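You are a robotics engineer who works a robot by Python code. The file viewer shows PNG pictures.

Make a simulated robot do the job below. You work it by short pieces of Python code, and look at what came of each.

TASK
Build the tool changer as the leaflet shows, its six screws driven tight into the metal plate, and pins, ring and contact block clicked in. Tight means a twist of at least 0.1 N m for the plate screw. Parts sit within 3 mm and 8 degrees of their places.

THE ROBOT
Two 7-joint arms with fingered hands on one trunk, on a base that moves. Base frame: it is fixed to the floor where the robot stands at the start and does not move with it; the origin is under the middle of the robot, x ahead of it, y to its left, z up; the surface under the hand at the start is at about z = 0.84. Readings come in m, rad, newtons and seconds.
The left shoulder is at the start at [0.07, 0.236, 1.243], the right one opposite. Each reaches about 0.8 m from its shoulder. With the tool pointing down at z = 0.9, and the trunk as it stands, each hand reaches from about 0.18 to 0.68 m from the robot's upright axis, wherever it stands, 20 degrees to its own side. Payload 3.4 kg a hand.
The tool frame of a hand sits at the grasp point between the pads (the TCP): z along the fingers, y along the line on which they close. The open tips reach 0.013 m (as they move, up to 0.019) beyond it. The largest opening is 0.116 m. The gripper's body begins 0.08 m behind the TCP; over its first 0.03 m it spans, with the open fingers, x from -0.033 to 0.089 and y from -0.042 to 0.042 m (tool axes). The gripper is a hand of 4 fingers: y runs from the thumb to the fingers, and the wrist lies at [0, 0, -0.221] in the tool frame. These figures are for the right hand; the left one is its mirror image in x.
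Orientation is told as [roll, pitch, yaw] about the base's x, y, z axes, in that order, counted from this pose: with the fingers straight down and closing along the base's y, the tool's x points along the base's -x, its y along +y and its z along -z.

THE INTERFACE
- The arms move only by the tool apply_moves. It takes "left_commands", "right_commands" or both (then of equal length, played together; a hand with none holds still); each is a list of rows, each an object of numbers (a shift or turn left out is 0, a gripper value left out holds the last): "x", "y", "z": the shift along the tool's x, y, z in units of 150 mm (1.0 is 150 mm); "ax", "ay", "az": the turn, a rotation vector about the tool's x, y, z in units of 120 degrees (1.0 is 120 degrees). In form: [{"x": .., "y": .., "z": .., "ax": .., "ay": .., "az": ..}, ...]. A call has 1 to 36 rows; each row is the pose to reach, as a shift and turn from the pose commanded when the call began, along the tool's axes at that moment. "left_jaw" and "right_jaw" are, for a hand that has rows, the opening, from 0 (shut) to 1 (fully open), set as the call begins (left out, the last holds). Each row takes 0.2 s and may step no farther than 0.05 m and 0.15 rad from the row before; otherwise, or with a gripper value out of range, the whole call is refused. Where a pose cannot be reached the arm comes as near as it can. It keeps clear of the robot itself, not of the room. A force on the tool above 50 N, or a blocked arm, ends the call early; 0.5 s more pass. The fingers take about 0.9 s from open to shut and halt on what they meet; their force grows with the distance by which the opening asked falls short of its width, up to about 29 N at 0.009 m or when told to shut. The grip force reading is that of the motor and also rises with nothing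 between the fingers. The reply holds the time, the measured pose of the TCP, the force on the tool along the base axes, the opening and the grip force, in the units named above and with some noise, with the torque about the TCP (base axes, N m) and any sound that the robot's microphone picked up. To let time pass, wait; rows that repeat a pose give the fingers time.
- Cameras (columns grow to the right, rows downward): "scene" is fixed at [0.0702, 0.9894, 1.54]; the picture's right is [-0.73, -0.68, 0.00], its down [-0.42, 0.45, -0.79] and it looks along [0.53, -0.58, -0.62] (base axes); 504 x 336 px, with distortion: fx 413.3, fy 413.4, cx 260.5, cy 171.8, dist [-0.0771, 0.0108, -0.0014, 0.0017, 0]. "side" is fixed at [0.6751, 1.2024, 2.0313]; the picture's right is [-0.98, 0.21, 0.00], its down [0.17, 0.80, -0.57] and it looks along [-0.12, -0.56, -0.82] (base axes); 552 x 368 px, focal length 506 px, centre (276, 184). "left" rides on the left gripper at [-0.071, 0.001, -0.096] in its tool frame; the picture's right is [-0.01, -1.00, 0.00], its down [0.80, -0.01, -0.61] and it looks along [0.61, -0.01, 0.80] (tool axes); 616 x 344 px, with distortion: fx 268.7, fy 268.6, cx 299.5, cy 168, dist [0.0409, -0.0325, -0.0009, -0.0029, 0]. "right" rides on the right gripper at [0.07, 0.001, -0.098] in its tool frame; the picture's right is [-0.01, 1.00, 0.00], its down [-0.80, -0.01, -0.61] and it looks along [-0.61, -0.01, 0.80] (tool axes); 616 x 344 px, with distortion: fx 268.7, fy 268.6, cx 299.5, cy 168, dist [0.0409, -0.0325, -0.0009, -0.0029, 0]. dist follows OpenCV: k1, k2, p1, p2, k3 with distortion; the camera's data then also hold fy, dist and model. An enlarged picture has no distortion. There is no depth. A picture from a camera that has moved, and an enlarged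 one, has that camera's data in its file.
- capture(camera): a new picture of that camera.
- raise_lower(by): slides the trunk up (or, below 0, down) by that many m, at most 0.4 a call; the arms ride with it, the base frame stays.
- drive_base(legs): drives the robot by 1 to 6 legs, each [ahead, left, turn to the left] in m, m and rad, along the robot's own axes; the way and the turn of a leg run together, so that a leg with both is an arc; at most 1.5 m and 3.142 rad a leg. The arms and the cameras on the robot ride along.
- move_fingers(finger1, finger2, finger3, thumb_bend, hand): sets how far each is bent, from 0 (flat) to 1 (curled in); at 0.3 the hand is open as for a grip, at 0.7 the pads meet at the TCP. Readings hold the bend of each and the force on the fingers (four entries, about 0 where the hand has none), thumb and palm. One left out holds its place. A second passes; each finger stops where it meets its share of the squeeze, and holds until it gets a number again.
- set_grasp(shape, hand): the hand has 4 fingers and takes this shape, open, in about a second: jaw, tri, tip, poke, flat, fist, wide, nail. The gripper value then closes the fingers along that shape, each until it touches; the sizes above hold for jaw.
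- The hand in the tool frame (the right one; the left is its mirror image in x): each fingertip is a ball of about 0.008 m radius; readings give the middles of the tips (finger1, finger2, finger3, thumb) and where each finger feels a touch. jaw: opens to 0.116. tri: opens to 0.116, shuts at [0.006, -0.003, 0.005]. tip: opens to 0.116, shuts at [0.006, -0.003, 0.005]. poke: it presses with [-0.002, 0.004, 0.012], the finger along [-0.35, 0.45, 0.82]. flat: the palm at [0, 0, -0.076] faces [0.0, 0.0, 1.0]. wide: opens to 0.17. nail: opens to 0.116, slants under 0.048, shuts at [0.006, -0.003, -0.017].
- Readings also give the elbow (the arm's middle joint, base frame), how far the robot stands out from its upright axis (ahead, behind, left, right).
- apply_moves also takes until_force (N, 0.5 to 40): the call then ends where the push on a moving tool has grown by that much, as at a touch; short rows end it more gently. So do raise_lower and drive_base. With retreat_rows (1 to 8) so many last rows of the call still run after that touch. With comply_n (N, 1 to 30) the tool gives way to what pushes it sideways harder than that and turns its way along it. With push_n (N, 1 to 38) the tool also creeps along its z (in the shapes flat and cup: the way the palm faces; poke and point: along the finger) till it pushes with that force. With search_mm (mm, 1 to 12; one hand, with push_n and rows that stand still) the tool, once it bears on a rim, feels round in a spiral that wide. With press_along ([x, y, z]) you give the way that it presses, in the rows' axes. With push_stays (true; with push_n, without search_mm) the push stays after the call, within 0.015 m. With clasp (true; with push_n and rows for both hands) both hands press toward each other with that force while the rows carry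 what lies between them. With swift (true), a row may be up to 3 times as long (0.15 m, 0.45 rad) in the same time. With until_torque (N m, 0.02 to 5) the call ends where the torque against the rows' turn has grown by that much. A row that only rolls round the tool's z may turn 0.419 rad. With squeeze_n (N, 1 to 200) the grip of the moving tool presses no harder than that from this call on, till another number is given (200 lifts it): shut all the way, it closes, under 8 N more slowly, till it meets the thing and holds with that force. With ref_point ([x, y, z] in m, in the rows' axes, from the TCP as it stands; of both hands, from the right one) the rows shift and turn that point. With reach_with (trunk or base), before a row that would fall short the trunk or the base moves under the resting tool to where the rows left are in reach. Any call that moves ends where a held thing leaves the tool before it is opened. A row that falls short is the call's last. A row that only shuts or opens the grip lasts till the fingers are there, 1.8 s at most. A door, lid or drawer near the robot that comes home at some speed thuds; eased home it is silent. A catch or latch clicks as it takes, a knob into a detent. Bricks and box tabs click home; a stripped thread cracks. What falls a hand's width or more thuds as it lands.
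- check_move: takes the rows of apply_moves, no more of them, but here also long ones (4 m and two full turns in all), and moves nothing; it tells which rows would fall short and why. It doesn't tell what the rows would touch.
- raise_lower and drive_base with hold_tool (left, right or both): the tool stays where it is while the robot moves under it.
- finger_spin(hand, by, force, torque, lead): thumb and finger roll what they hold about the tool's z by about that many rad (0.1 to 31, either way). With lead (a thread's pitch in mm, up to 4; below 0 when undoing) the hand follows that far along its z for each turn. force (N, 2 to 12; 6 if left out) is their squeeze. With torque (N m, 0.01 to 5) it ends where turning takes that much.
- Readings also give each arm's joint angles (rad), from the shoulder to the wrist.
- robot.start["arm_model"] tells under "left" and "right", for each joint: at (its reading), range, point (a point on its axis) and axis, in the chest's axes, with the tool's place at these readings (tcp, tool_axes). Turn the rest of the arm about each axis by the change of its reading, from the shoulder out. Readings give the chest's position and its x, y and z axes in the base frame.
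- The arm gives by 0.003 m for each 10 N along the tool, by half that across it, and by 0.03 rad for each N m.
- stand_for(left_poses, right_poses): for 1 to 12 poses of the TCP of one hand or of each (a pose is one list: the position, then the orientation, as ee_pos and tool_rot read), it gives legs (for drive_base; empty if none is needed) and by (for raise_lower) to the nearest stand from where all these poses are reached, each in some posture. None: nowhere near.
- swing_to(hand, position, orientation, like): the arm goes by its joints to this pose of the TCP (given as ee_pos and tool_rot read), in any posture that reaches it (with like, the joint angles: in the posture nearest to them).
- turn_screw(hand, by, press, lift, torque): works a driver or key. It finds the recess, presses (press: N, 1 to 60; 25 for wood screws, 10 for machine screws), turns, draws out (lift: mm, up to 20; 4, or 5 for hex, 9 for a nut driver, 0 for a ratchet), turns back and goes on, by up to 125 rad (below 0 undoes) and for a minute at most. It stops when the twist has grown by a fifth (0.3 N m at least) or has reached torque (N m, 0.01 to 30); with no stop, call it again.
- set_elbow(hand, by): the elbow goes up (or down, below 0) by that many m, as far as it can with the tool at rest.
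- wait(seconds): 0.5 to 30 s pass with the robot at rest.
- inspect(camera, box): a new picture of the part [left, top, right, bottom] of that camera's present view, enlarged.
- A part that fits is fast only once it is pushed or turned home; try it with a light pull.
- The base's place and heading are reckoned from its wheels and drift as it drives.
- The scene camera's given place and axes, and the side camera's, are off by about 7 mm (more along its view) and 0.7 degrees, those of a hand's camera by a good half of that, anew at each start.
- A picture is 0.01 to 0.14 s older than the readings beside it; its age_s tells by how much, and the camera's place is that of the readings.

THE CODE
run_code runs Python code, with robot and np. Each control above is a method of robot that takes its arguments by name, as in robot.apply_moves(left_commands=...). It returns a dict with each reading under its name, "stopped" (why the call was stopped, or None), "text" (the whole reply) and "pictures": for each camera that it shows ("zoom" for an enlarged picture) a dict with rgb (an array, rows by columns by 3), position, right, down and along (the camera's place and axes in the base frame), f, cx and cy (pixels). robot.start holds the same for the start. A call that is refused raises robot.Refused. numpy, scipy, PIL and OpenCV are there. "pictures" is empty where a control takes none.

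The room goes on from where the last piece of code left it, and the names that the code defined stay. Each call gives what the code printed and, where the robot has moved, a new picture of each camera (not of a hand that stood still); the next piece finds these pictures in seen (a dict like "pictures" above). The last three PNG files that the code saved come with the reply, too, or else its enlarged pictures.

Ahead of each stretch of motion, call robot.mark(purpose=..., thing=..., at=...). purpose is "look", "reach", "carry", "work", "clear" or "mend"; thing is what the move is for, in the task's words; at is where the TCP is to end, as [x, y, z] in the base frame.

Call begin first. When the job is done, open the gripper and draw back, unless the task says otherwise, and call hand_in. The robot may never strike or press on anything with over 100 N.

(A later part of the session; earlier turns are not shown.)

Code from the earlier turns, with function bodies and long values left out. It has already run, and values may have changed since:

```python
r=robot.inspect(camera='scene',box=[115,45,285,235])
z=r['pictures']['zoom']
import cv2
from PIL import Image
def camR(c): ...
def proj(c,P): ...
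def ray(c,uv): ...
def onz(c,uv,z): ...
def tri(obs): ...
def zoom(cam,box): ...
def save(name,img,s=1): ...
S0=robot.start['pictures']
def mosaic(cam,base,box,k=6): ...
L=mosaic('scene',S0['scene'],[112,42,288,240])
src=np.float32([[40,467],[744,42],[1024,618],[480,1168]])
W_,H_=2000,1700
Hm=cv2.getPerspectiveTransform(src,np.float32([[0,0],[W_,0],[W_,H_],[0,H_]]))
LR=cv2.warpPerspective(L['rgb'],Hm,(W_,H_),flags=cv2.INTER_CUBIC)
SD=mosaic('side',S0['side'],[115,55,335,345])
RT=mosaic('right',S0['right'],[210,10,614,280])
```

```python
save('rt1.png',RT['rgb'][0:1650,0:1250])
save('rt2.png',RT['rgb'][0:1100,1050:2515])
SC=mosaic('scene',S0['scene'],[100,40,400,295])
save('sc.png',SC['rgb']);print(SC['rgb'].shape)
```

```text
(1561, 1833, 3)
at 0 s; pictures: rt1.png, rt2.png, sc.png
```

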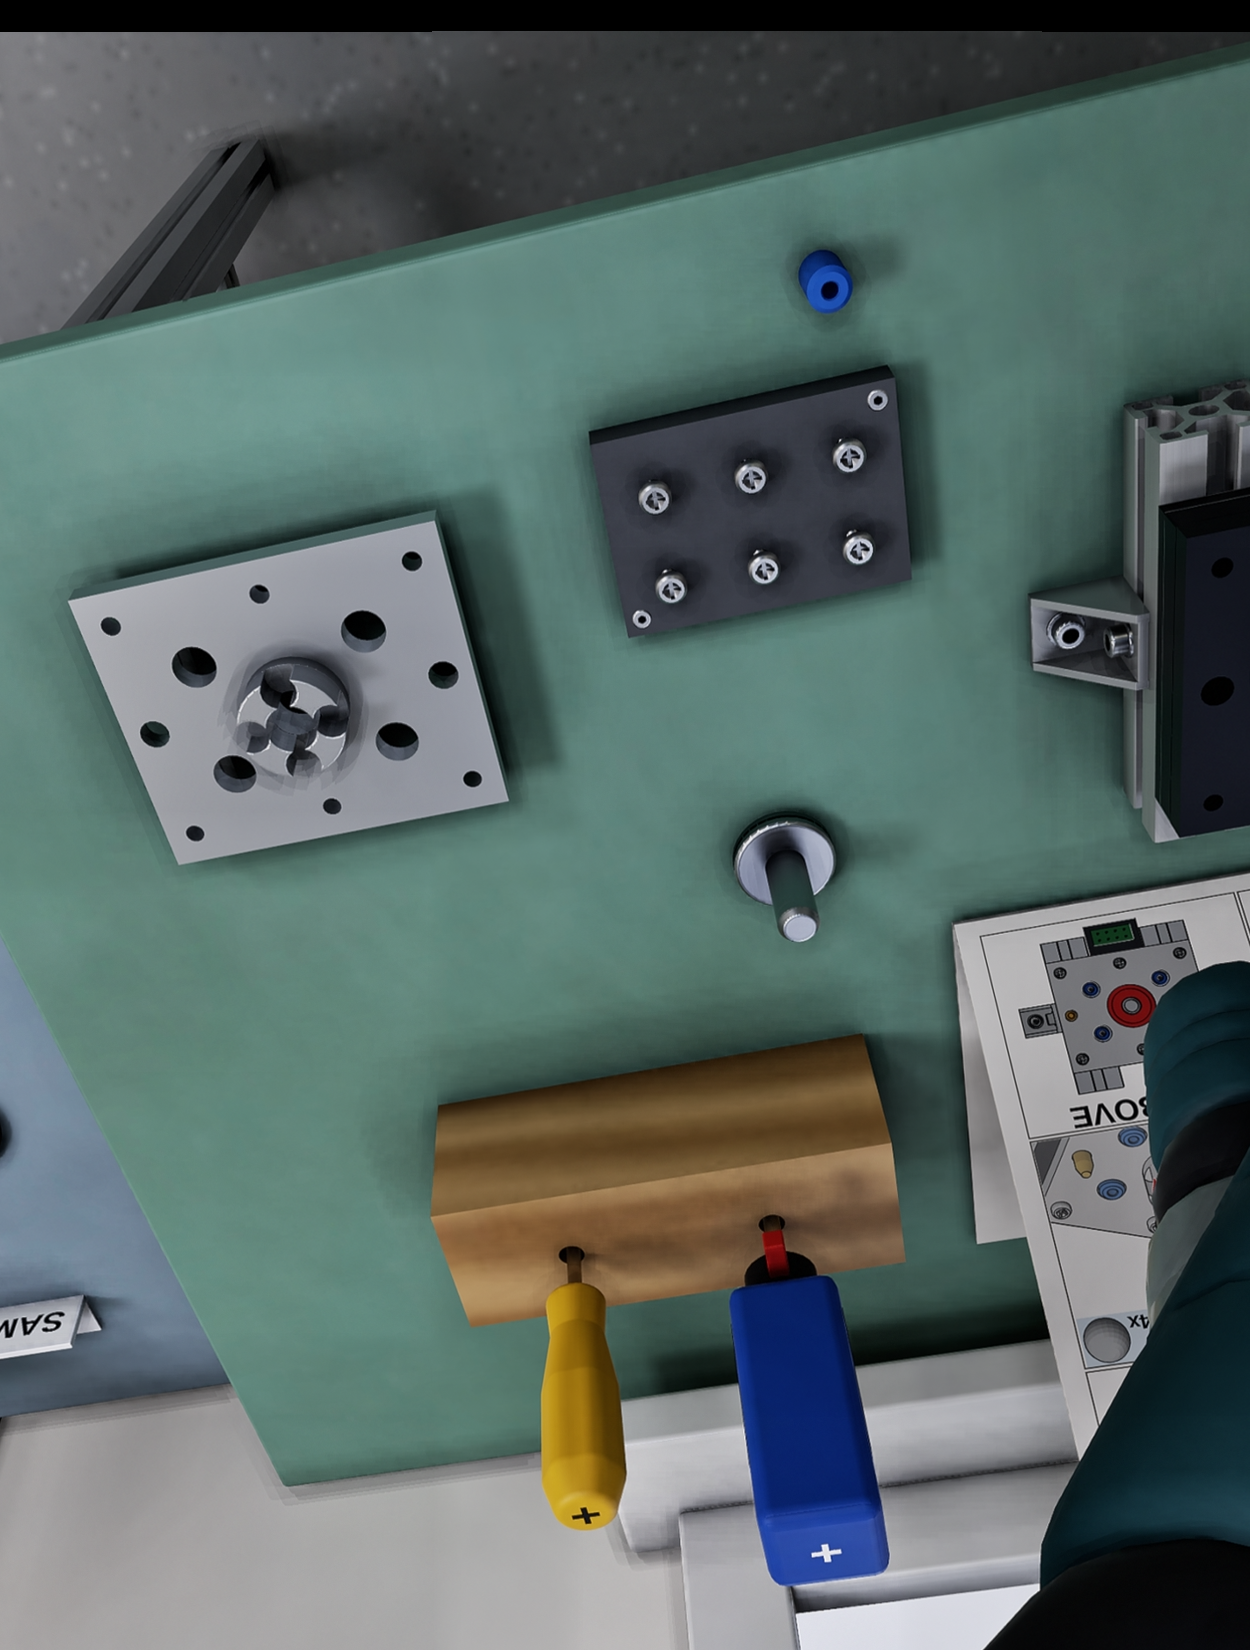

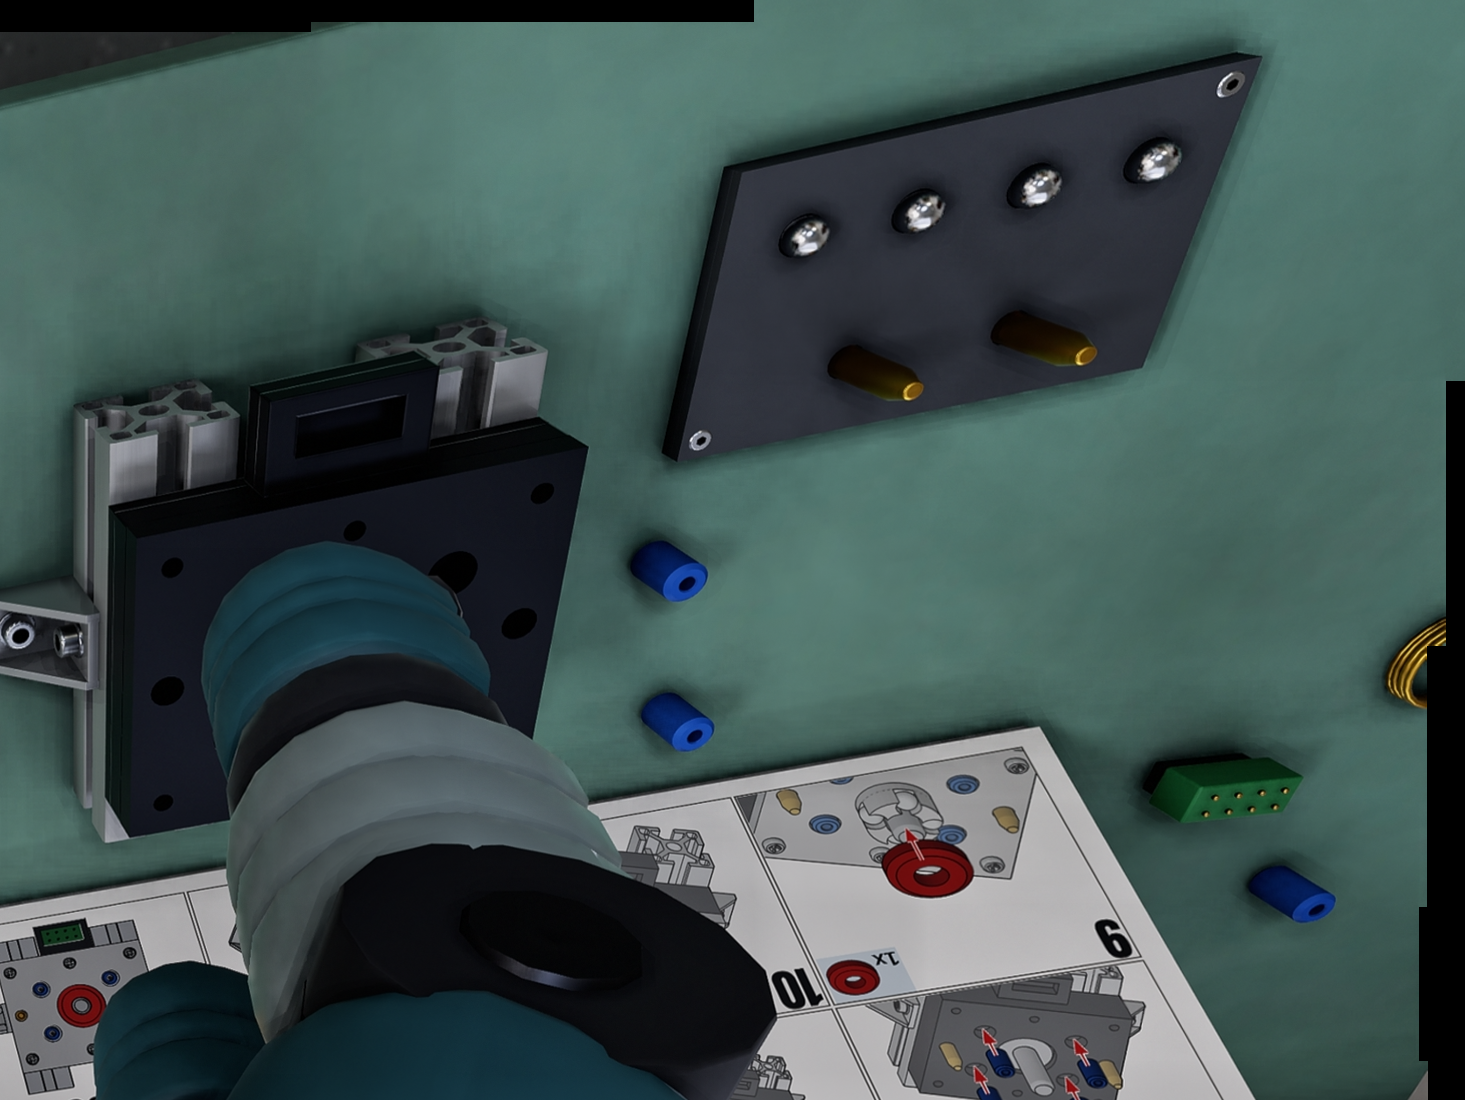

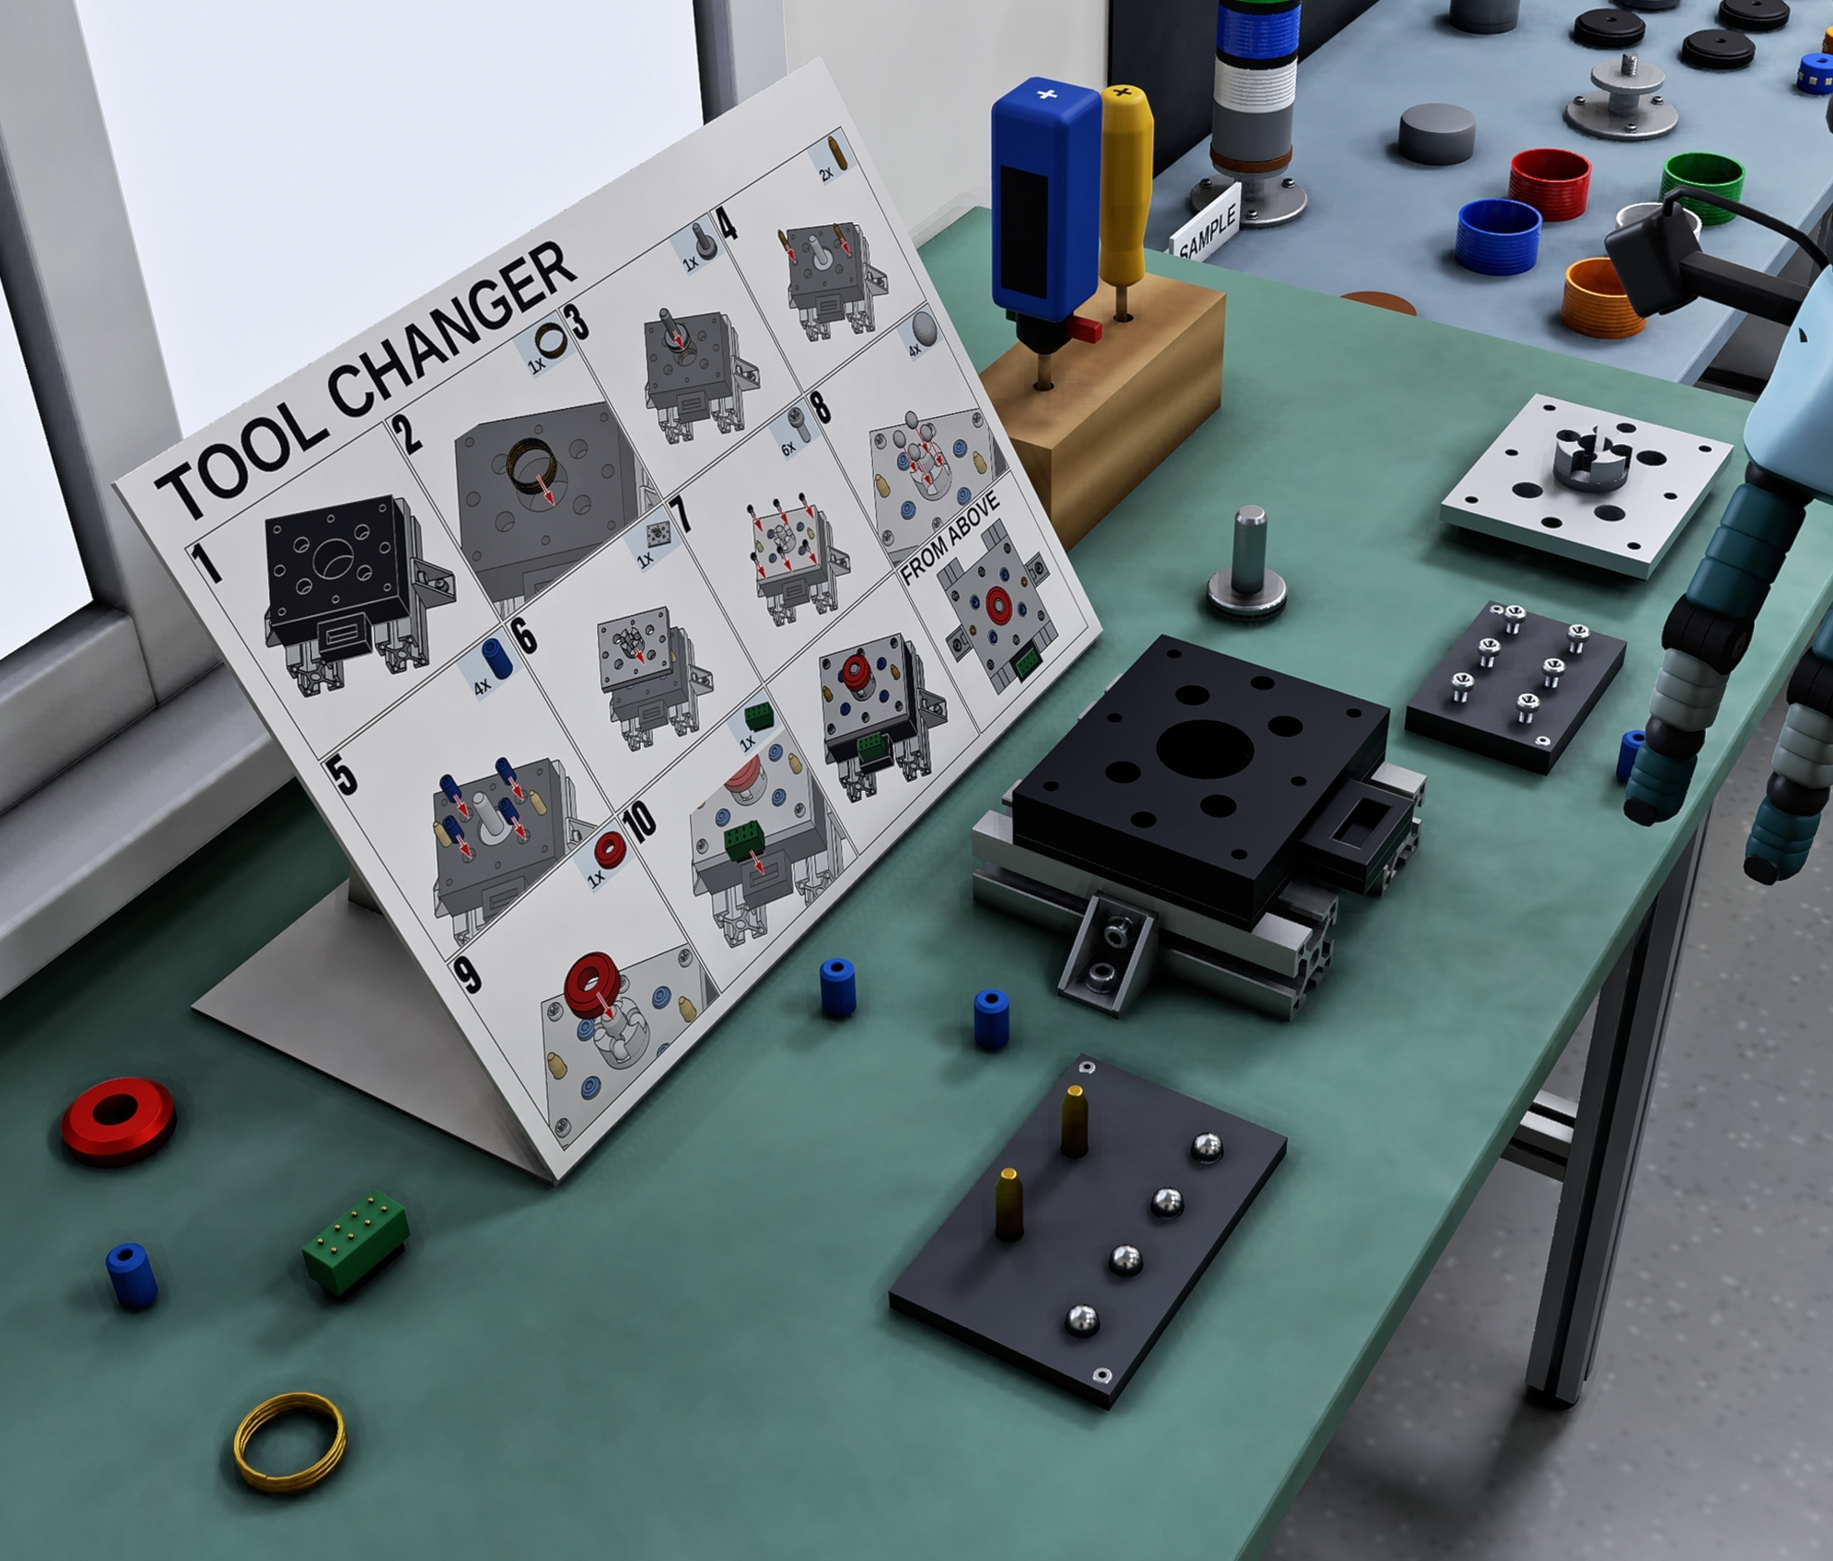

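```python
from scipy.optimize import least_squares
from scipy.spatial.transform import Rotation as Rot
o=1050
F={
'B_sFR':dict(SD=(676,584),SC=(1174,653),RT=(1213,802)),'B_sNR':dict(SD=(843,527),SC=(1353,713),RT=(1222,567)),
'B_sFM':dict(SD=(717,667),SC=(1114,717)),'B_sNM':dict(SD=(887,608),SC=(1298,780),RT=(354+o,530)),
'B_sFL':dict(SD=(760,753),SC=(1050,786)),'B_sNL':dict(SD=(933,692),SC=(1238,854),RT=(542+o,493)),
'B_pR':dict(SD=(760,556),SC=(1262,683),RT=(1217,690)),'B_pL':dict(SD=(847,722),SC=(1143,819),RT=(519+o,623)),
'B_bFR':dict(SD=(735,605),SC=(1192,695)),'B_bNR':dict(SD=(821,575),SC=(1285,726)),'B_bFL':dict(SD=(784,701),SC=(1122,772)),'B_bNL':dict(SD=(872,670),SC=(1218,805)),
'B_c':dict(SD=(803,637),SC=(1204,748)),
'P_sFR':dict(SD=(518,145),SC=(1549,407),RT=(195,833)),'P_sNR':dict(SD=(664,101),SC=(1707,448),RT=(110,625)),
'P_sFM':dict(SD=(551,209),SC=(1511,452),RT=(332,806)),'P_sNM':dict(SD=(699,163),SC=(1670,495),RT=(259,594)),
'P_sFL':dict(SD=(585,275),SC=(1471,499),RT=(472,778)),'P_sNL':dict(SD=(735,228),SC=(1634,545),RT=(411,561)),
'P_pR':dict(SD=(592,123),SC=(1627,427),RT=(154,733)),'P_pL':dict(SD=(660,251),SC=(1551,522),RT=(443,674)),
'P_bFR':dict(SD=(568,161),RT=(235,773)),'P_bNR':dict(SC=(1651,458),RT=(194,666)),'P_bFL':dict(SD=(607,235),SC=(1527,489),RT=(397,741)),'P_bNL':dict(SD=(684,211),SC=(1609,513),RT=(363,630)),
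'S_FR':dict(SD=(742,350),SC=(1514,612),RT=(671,589)),'S_NR':dict(SD=(799,332),SC=(1578,632),RT=(654,499)),
'S_FM':dict(SD=(765,391),SC=(1489,646),RT=(763,569)),'S_NM':dict(SD=(822,373),SC=(1553,666),RT=(751,478)),
'S_FL':dict(SD=(788,434),SC=(1462,681),RT=(859,550)),'S_NL':dict(SD=(846,415),SC=(1527,702),RT=(849,457)),
'T_FR':dict(SD=(712,353),SC=(1497,609),RT=(641,619)),'T_NL':dict(SD=(879,435),SC=(1542,740),RT=(877,399)),
'ball1':dict(SD=(1097,893),SC=(1207,1147),RT=(808+o,236)),'ball2':dict(SD=(1127,947),SC=(1167,1202),RT=(922+o,211)),
'ball3':dict(SD=(1157,1002),SC=(1125,1260),RT=(1039+o,186)),'ball4':dict(SD=(1188,1058),SC=(1082,1320),RT=(1157+o,160)),
'pin1':dict(SD=(1033,932),SC=(1075,1091),RT=(913+o,390)),'pin2':dict(SD=(1078,1017),SC=(1009,1173),RT=(1087+o,354)),
'U_FR':dict(SD=(962,913),SC=(1087,1067),RT=(700+o,440)),'U_NL':dict(SD=(1238,1075),SC=(1102,1375),RT=(1231+o,84)),
'b1':dict(SD=(870,928),SC=(991,998),RT=(687+o,584)),'b2':dict(SD=(754,1003),SC=(837,967),RT=(694+o,736)),
'b3':dict(SD=(673,1634),SC=(125,1253),RT=(1316+o,908)),'b4':dict(SD=(939,384),RT=(829,289)),
'piston':dict(SD=(516,420),SC=(1250,512),RT=(799,927)),
'blue':dict(SD=(166,205),SC=(1047,95),RT=(826,1553)),'yellow':dict(SD=(124,140),SC=(1123,91),RT=(585,1515)),
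'ring':dict(SD=(466,1585),SC=(115,1107)),
'cb_NR':dict(SD=(772,1430),SC=(384,1208),RT=(1215+o,797)),'cb_FR':dict(SD=(755,1435),SC=(371,1199),RT=(1206+o,814)),
'cb_NL':dict(SD=(789,1483),SC=(334,1249),RT=(1286+o,791)),'cb_FL':dict(SD=(772,1488),SC=(320,1240),RT=(1276+o,808)),
'lf_BL':dict(SD=(795,1305),SC=(559,1180),RT=(1040+o,727)),'lf_BR':dict(SD=(484,600),SC=(1102,629),RT=(953,924)),
'lf_TL':dict(SD=(357,1143),SC=(118,483)),'lf_TR':dict(SD=(59,326),SC=(822,58)),
}
cams0=dict(SD=SD,SC=SC,RT=RT)
def adj(c,p):
    d=dict(c); R0=camR(c); u,_,vt=np.linalg.svd(R0); R0=u@vt
    R=R0@Rot.from_rotvec(p[3:6]).as_matrix().T
    d['position']=c['position']+p[:3]; d['right'],d['down'],d['along']=R
    return d
names=list(F)
X0=np.array([tri([(cams0[k],uv) for k,uv in F[n].items()])[0] for n in names])
sig=dict(SD=(.007,.008),SC=(.007,.008),RT=(.003,.005))
def res(x):
    cs={k:adj(cams0[k],x[6*i:6*i+6]) for i,k in enumerate(cams0)}
    X=x[18:].reshape(-1,3); r=[]
    for k in cs:
        idx=[i for i,n in enumerate(names) if k in F[n]]
        r.append((proj(cs[k],X[idx])-np.array([F[names[i]][k] for i in idx])).ravel()/0.7)
    for i,k in enumerate(cams0):
        r.append(x[6*i:6*i+3]/sig[k][0]); r.append(x[6*i+3:6*i+6]/sig[k][1])
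    return np.concatenate(r)
s=least_squares(res,np.r_[np.zeros(18),X0.ravel()],loss='soft_l1',x_scale=0.001)
print(s.x[:18].reshape(3,6), np.sqrt(np.mean(s.fun**2)))
X=dict(zip(names,s.x[18:].reshape(-1,3)))
cs={k:adj(cams0[k],s.x[6*i:6*i+6]) for i,k in enumerate(cams0)}
for n in names: print(n,X[n],[np.round(np.linalg.norm(proj(cs[k],X[n])-uv),1) for k,uv in F[n].items()])
```

```text
[[ 0.0002 -0.0004 -0.0003 -0.0043 -0.0024  0.0007]
 [-0.0013  0.0009 -0.0051  0.0195 -0.0017  0.007 ]
 [ 0.0002 -0.0001  0.0008  0.0007  0.0024 -0.0032]] 0.5471957884764894
B_sFR [0.6252 0.2877 0.9007] [np.float64(0.1), np.float64(0.3), np.float64(0.3)]
B_sNR [0.5407 0.27   0.9003] [np.float64(0.8), np.float64(0.4), np.float64(0.4)]
B_sFM [0.6142 0.3408 0.9007] [np.float64(0.1), np.float64(0.1)]
B_sNM [0.5295 0.323  0.9005] [np.float64(0.4), np.float64(0.6), np.float64(0.8)]
B_sFL [0.603  0.3939 0.9005] [np.float64(0.7), np.float64(0.5)]
B_sNL [0.5185 0.3762 0.9003] [np.float64(0.3), np.float64(0.4), np.float64(0.2)]
B_pR [0.583  0.2789 0.9002] [np.float64(0.3), np.float64(0.1), np.float64(0.2)]
B_pL [0.5606 0.385  0.9006] [np.float64(0.5), np.float64(0.2), np.float64(0.2)]
B_bFR [0.5999 0.306  0.9004] [np.float64(0.1), np.float64(0.1)]
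B_bNR [0.5567 0.2966 0.9002] [np.float64(0.2), np.float64(0.2)]
B_bFL [0.5871 0.367  0.9005] [np.float64(0.6), np.float64(0.4)]
B_bNL [0.5437 0.3578 0.9007] [np.float64(0.0), np.float64(0.0)]
B_c [0.5718 0.3323 0.901 ] [np.float64(0.3), np.float64(0.2)]
P_sFR [ 0.6607 -0.0744  0.8562] [np.float64(0.3), np.float64(0.2), np.float64(0.1)]
P_sNR [ 0.5757 -0.0923  0.8562] [np.float64(0.8), np.float64(1.8), np.float64(0.3)]
P_sFM [ 0.6495 -0.0213  0.8561] [np.float64(0.1), np.float64(0.1), np.float64(0.1)]
P_sNM [ 0.5649 -0.0391  0.8563] [np.float64(0.2), np.float64(0.1), np.float64(0.0)]
P_sFL [0.6382 0.0318 0.856 ] [np.float64(0.3), np.float64(0.5), np.float64(0.2)]
P_sNL [0.5537 0.0139 0.8561] [np.float64(0.5), np.float64(0.5), np.float64(0.2)]
P_pR [ 0.618  -0.0834  0.8563] [np.float64(0.4), np.float64(0.5), np.float64(0.1)]
P_pL [0.596  0.0228 0.8559] [np.float64(0.3), np.float64(0.2), np.float64(0.3)]
P_bFR [ 0.6351 -0.0561  0.8561] [np.float64(0.5), np.float64(0.3)]
P_bNR [ 0.5919 -0.0653  0.8557] [np.float64(0.0), np.float64(0.0)]
P_bFL [0.6223 0.0049 0.8563] [np.float64(0.2), np.float64(0.3), np.float64(0.1)]
P_bNL [ 0.5789 -0.0043  0.8559] [np.float64(0.4), np.float64(0.6), np.float64(0.2)]
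S_FR [0.565  0.1026 0.8556] [np.float64(0.7), np.float64(0.4), np.float64(0.1)]
S_NR [0.5335 0.0957 0.8551] [np.float64(0.8), np.float64(0.3), np.float64(0.3)]
S_FM [0.5583 0.1337 0.8554] [np.float64(0.4), np.float64(0.1), np.float64(0.3)]
S_NM [0.5269 0.1274 0.8553] [np.float64(0.4), np.float64(0.3), np.float64(0.1)]
S_FL [0.5517 0.1656 0.8555] [np.float64(0.3), np.float64(0.5), np.float64(0.6)]
S_NL [0.5203 0.1589 0.8552] [np.float64(0.5), np.float64(0.1), np.float64(0.3)]
T_FR [0.58   0.0932 0.8463] [np.float64(0.1), np.float64(0.7), np.float64(0.5)]
T_NL [0.5048 0.1678 0.846 ] [np.float64(0.3), np.float64(0.6), np.float64(0.3)]
ball1 [0.4596 0.4647 0.8436] [np.float64(0.2), np.float64(0.3), np.float64(0.2)]
ball2 [0.453  0.4962 0.8435] [np.float64(0.4), np.float64(0.3), np.float64(0.1)]
ball3 [0.4464 0.5278 0.8435] [np.float64(0.5), np.float64(0.3), np.float64(0.1)]
ball4 [0.4396 0.5591 0.8436] [np.float64(1.1), np.float64(0.5), np.float64(0.2)]
pin1 [0.4979 0.4969 0.8719] [np.float64(0.6), np.float64(0.5), np.float64(0.2)]
pin2 [0.4879 0.5442 0.8721] [np.float64(0.6), np.float64(0.2), np.float64(0.5)]
U_FR [0.523  0.4611 0.8412] [np.float64(0.4), np.float64(0.4), np.float64(0.2)]
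U_NL [0.42   0.5708 0.841 ] [np.float64(0.1), np.float64(0.4), np.float64(0.4)]
b1 [0.5678 0.4684 0.8549] [np.float64(0.6), np.float64(0.1), np.float64(0.3)]
b2 [0.6266 0.4967 0.8549] [np.float64(0.8), np.float64(0.4), np.float64(0.6)]
b3 [0.7066 0.7754 0.8551] [np.float64(0.2), np.float64(1.3), np.float64(1.5)]
b4 [0.4686 0.1473 0.8544] [np.float64(0.1), np.float64(0.1)]
piston [0.6871 0.1535 0.8848] [np.float64(0.3), np.float64(1.3), np.float64(0.4)]
blue [0.8234 0.1516 1.0598] [np.float64(0.2), np.float64(1.5), np.float64(0.4)]
yellow [0.8448 0.0707 1.0296] [np.float64(0.3), np.float64(0.5), np.float64(0.1)]
ring [0.7852 0.7342 0.8447] [np.float64(0.1), np.float64(0.1)]
cb_NR [0.6536 0.7003 0.8574] [np.float64(0.1), np.float64(0.5), np.float64(0.5)]
cb_FR [0.6606 0.7011 0.8578] [np.float64(0.3), np.float64(0.2), np.float64(0.2)]
cb_NL [0.6508 0.7243 0.8578] [np.float64(0.3), np.float64(0.2), np.float64(0.2)]
cb_FL [0.6579 0.7252 0.858 ] [np.float64(0.2), np.float64(0.2), np.float64(0.3)]
lf_BL [0.6334 0.6385 0.8383] [np.float64(0.9), np.float64(1.5), np.float64(0.5)]
lf_BR [0.7194 0.2258 0.8375] [np.float64(2.7), np.float64(1.0), np.float64(0.4)]
lf_TL [0.7804 0.6687 1.0983] [np.float64(1.0), np.float64(0.7)]
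lf_TR [0.8659 0.2555 1.0978] [np.float64(0.4), np.float64(0.4)]
at 0 s; pictures: none, as the robot has not moved
```

```python
B=np.array([X[n] for n in names if n.startswith('B_') and n!='B_c']); C0=B.mean(0)
vv=(X['B_sFL']+X['B_sNL']+X['B_pL']-X['B_sFR']-X['B_sNR']-X['B_pR']); 
TH=np.arctan2(-vv[0],vv[1]); print(C0,np.degrees(TH))
RW=Rot.from_euler('z',TH).as_matrix(); OW=np.array([C0[0],C0[1],0])
def W2B0(p): return np.asarray(p)@RW.T+OW
def B02W(p): return (np.asarray(p)-OW)@RW
def camW(c):
    d=dict(c); d['position']=B02W(c['position'])
    for k in ['right','down','along']: d[k]=c[k]@RW
    return d
cw={k:camW(cs[k]) for k in cs}
XW={n:B02W(X[n]) for n in X}
for n in XW: print(n,np.round(XW[n]*1000,1))
def T(**k):
    p,e=tri([(cw[a],b) for a,b in k.items()]); return np.round(p*1000,1),np.round(e*1000,1)
print('edge',onz(cw['SD'],[(750,0),(1319,930),(1319,1683),(1200,1735),(0,197)],0.834))
print('bracket',T(SD=(915,866),SC=(1116,1015)),T(SD=(862,882),SC=(1058,994)))
print('block',T(SD=(93,273),RT=(468,1325)),T(SC=(1226,294),RT=(432,1217)),T(SC=(1050,445),RT=(890,1143),SD=(331,492)),T(SC=(1221,405),RT=(439,1106)))
print('fix corners',T(SD=(646,576),SC=(1163,634),RT=(1179,837)),T(SD=(857,505),SC=(1389,708),RT=(135+o,538)),T(SD=(965,708),SC=(1255,879),RT=(588+o,447)))
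print('plate corners',T(SD=(492,140),SC=(1536,394),RT=(179,864)),T(SD=(679,84),SC=(1733,445),RT=(69,601)),T(SD=(763,236),SC=(1647,565),RT=(435,521)),T(SD=(571,296),SC=(1441,507),RT=(508,801)))
print('plate bottom',T(SD=(763,247),SC=(1646,579),RT=(436,511)))
print('socket',T(SD=(918,583),SC=(1361,797),RT=(294+o,416)),T(SD=(942,575),SC=(1385,805)),T(SD=(969,622),SC=(1355,846)),T(SD=(944,631),SC=(1330,837)))
print('robot',B02W([0,0,0]))
def crop(c,P,half,size=500):
    """virtual upright camera aimed at P, half width in m"""
    P=np.asarray(P,float); a=P-c['position']; D=np.linalg.norm(a); a/=D
    r=np.cross(a,[0,0,1.]); r/=np.linalg.norm(r); d=np.cross(a,r)
    v=dict(position=c['position'],right=r,down=d,along=a,f=size/2*D/half,cx=size/2,cy=size/2)
    g=np.stack(np.meshgrid(np.arange(size),np.arange(size)),-1).reshape(-1,2)
    uv=proj(c,c['position']+ray(v,g)).reshape(size,size,2).astype(np.float32)
    v['rgb']=cv2.remap(c['rgb'],uv[...,0],uv[...,1],cv2.INTER_CUBIC); return v
def grid(ims,n):
    while len(ims)%n: ims=ims+[np.zeros_like(ims[0])]
    return np.vstack([np.hstack(ims[i:i+n]) for i in range(0,len(ims),n)])
spr=tri([(cw['SD'],(919,1600)),(cw['SC'],(290,1442))])[0];print(spr)
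items=[spr,XW['piston']-[0,0,.025],XW['pin1']-[0,0,.015],XW['b1']-[0,0,.01],XW['ball2'],XW['ring']-[0,0,.005],(XW['cb_NR']+XW['cb_FL'])/2-[0,0,.01],np.mean([XW[n] for n in XW if n[:3]=='P_s'],0)+[0,0,.01]]
save('a.png',grid([crop(cw['SC'],p,.035,420)['rgb'] for p in items],4))
save('b.png',grid([crop(cw['SD'],p,.035,420)['rgb'] for p in items],4))
for p in items: 
    a=p-cw['SC']['position'];b=p-cw['SD']['position'];print(np.degrees(np.arcsin(-a[2]/np.linalg.norm(a))),np.degrees(np.arcsin(-b[2]/np.linalg.norm(b))))
```

```text
[0.5718 0.3319 0.9005] 11.844733942644007
B_sFR [ 43.1 -54.2 900.7]
B_sNR [-43.2 -54.2 900.3]
B_sFM [ 43.3   0.  900.7]
B_sNM [-43.2  -0.1 900.5]
B_sFL [ 43.2  54.3 900.5]
B_sNL [-43.1  54.3 900.3]
B_pR [  0.  -54.2 900.2]
B_pL [ -0.1  54.2 900.6]
B_bFR [ 22.1 -31.1 900.4]
B_bNR [-22.1 -31.4 900.2]
B_bFL [ 22.1  31.2 900.5]
B_bNL [-22.2  31.1 900.7]
B_c [  0.1   0.3 901. ]
P_sFR [   3.5 -415.9  856.2]
P_sNR [ -83.3 -416.   856.2]
P_sFM [   3.5 -361.6  856.1]
P_sNM [ -83.  -361.6  856.3]
P_sFL [   3.4 -307.4  856. ]
P_sNL [ -83.  -307.5  856.1]
P_pR [ -40.1 -416.   856.3]
P_pL [ -39.8 -307.5  855.9]
P_bFR [ -17.7 -392.7  856.1]
P_bNR [ -61.9 -392.8  855.7]
P_bFL [ -17.7 -330.4  856.3]
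P_bNL [ -62.1 -330.5  855.9]
S_FR [ -53.7 -223.   855.6]
S_NR [ -86.  -223.3  855.1]
S_FM [ -54.  -191.2  855.4]
S_NM [ -86.  -190.9  855.3]
S_FL [ -53.8 -158.6  855.5]
S_NL [ -86.  -158.7  855.2]
T_FR [ -41.  -235.3  846.3]
T_NL [ -99.3 -146.8  846. ]
ball1 [-82.6 153.  843.6]
ball2 [-82.6 185.2 843.5]
ball3 [-82.6 217.5 843.5]
ball4 [-82.8 249.5 843.6]
pin1 [-38.5 176.7 871.9]
pin2 [-38.6 225.  872.1]
U_FR [-21.2 136.5 841.2]
U_NL [-99.6 265.  841. ]
b1 [ 24.1 134.4 854.9]
b2 [ 87.4 150.  854.9]
b3 [223.  406.4 855.1]
b4 [-138.9 -159.4  854.4]
piston [  76.2 -198.3  884.8]
blue [ 209.2 -228.1 1059.8]
yellow [ 213.5 -311.6 1029.6]
ring [291.4 350.  844.7]
cb_NR [155.6 343.8 857.4]
cb_FR [162.7 343.1 857.8]
cb_NL [157.8 367.9 857.8]
cb_FL [165.  367.2 858. ]
lf_BL [123.2 287.4 838.3]
lf_BR [ 122.6 -134.2  837.5]
lf_TL [ 273.2  286.8 1098.3]
lf_TR [ 272.2 -135.1 1097.8]
edge [[-0.1662 -0.4997  0.834 ]
 [-0.1711  0.2082  0.834 ]
 [-0.0063  0.5219  0.834 ]
 [ 0.0462  0.5212  0.834 ]
 [ 0.2757 -0.5183  0.834 ]]
bracket (array([-13.5,  99. , 834.4]), array([0.2, 0.2])) (array([ 13.2,  98.1, 833.9]), array([1., 1.]))
block (array([ 245.3, -367.2,  902.5]), array([0.2, 0.2])) (array([ 176.3, -365.7,  902.5]), array([0.5, 0.5])) (array([ 176.7, -175.8,  903.1]), array([1.3, 0.6, 1. ])) (array([ 175.8, -365.8,  833.6]), array([0.3, 0.3]))
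fix corners (array([ 54.6, -65.1, 900.5]), array([0.3, 0.2, 0.4])) (array([-54.9, -65.3, 899.7]), array([0.2, 0.3, 0.2])) (array([-54.6,  65.8, 899.1]), array([1.9, 1.9, 0.2]))
plate corners (array([  15.4, -426.6,  855.7]), array([0.2, 0.2, 0.4])) (array([ -95.1, -426. ,  856.4]), array([0.5, 0.1, 0.5])) (array([ -94.5, -296.1,  854.9]), array([0.4, 0.4, 0.2])) (array([  15.5, -296.6,  854.6]), array([0.5, 0.9, 1. ]))
plate bottom (array([ -94.7, -296.5,  846.4]), array([0.3, 0.4, 0.2]))
socket (array([-69.5, -16.1, 887.2]), array([3.5, 5. , 8.1])) (array([-77.2, -13.3, 892.4]), array([0.4, 0.4])) (array([-77.6,  17.8, 892.6]), array([0., 0.])) (array([-65.5,  15.9, 890.5]), array([0.5, 0.5]))
robot [-0.6278 -0.2075  0.    ]
[0.1264 0.428  0.8375]
50.27287309651694 70.1593228332903
32.98022500115816 48.16110700359934
46.0437116296545 58.232932614709
43.70058431183986 57.98792205197628
47.85234768501607 58.070207726911086
42.425142595914224 68.03251882767283
46.630388504665255 67.5197734002122
30.098789169239726 43.34541900683274
at 0 s; pictures: a.png, b.png
```

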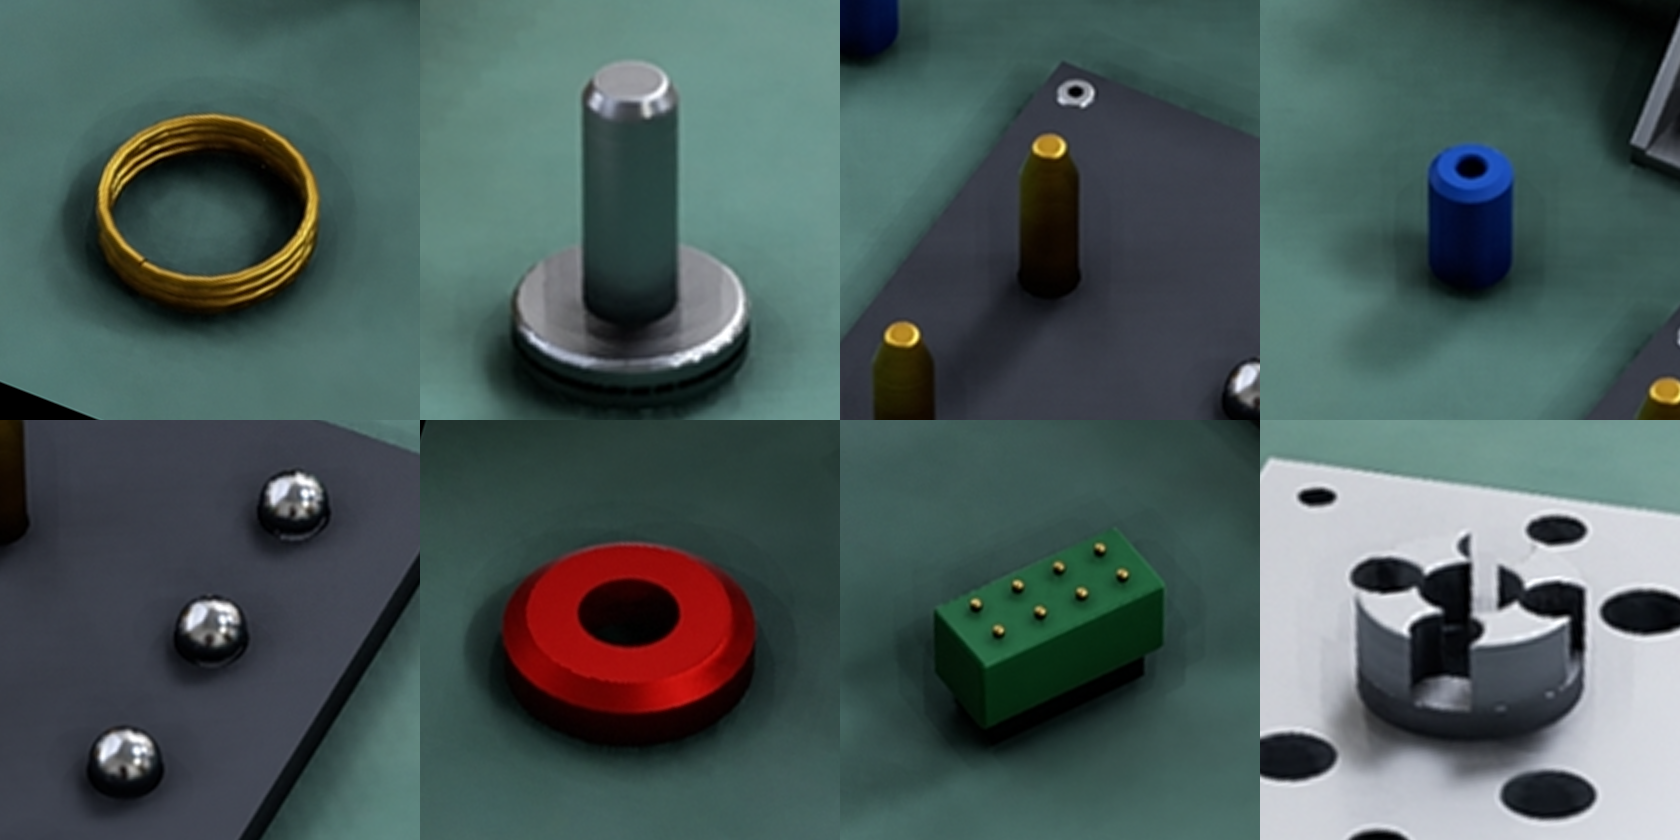

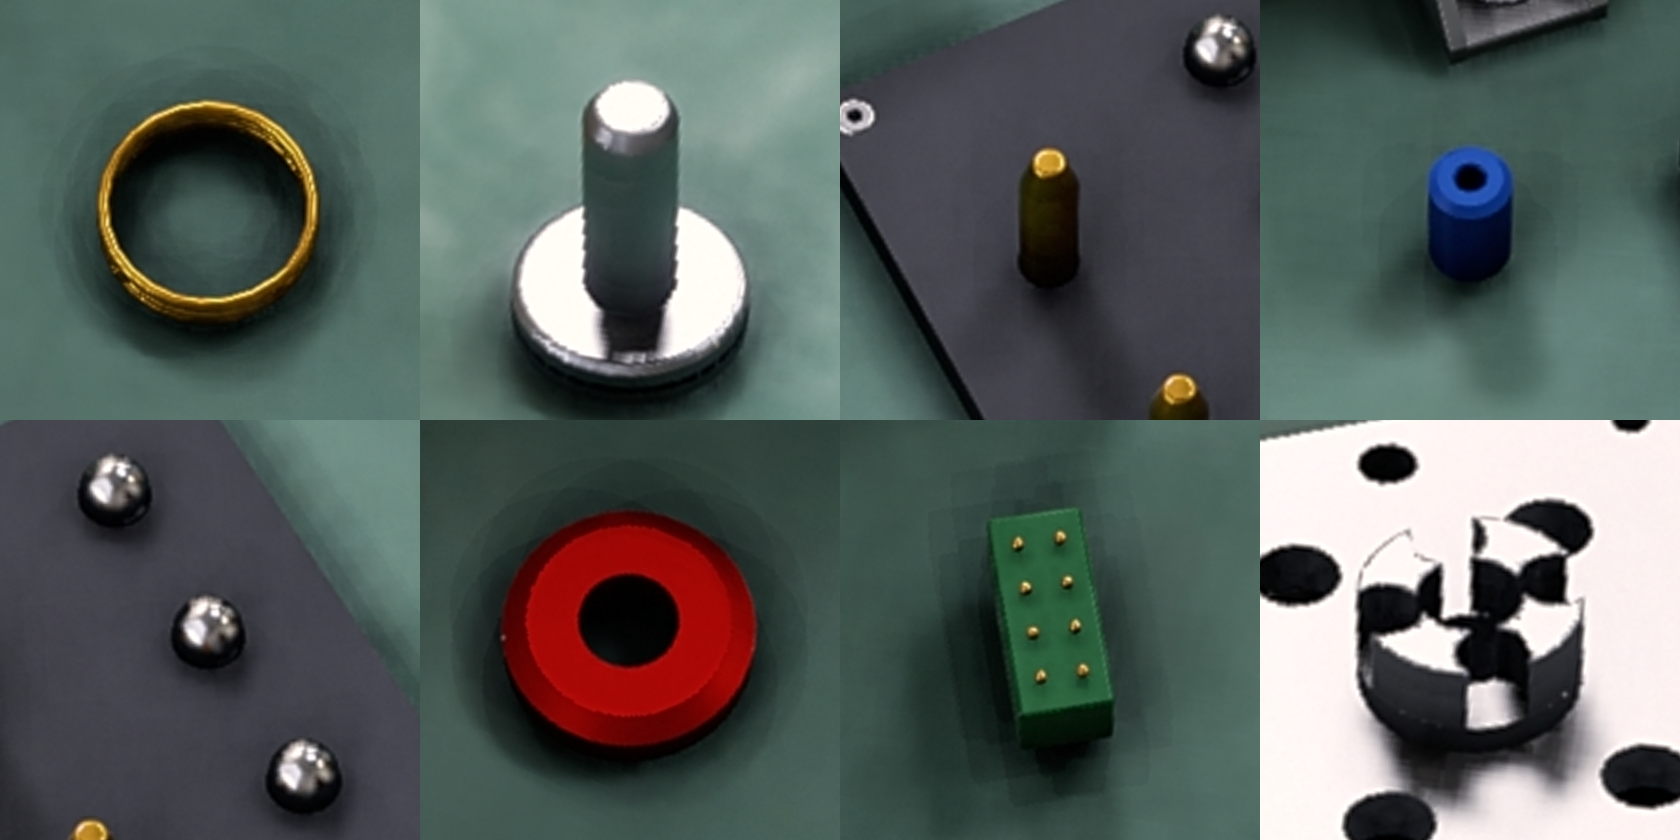

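```python
SD2=mosaic('side',S0['side'],[270,0,552,368],k=3); save('a.png',SD2['rgb'])
SC2=mosaic('scene',S0['scene'],[0,0,504,336],k=3); save('b.png',SC2['rgb'])
LF=mosaic('left',S0['left'],[0,0,616,344],k=2); save('c.png',LF['rgb'])
```

```text
at 0 s; pictures: a.png, b.png, c.png
```

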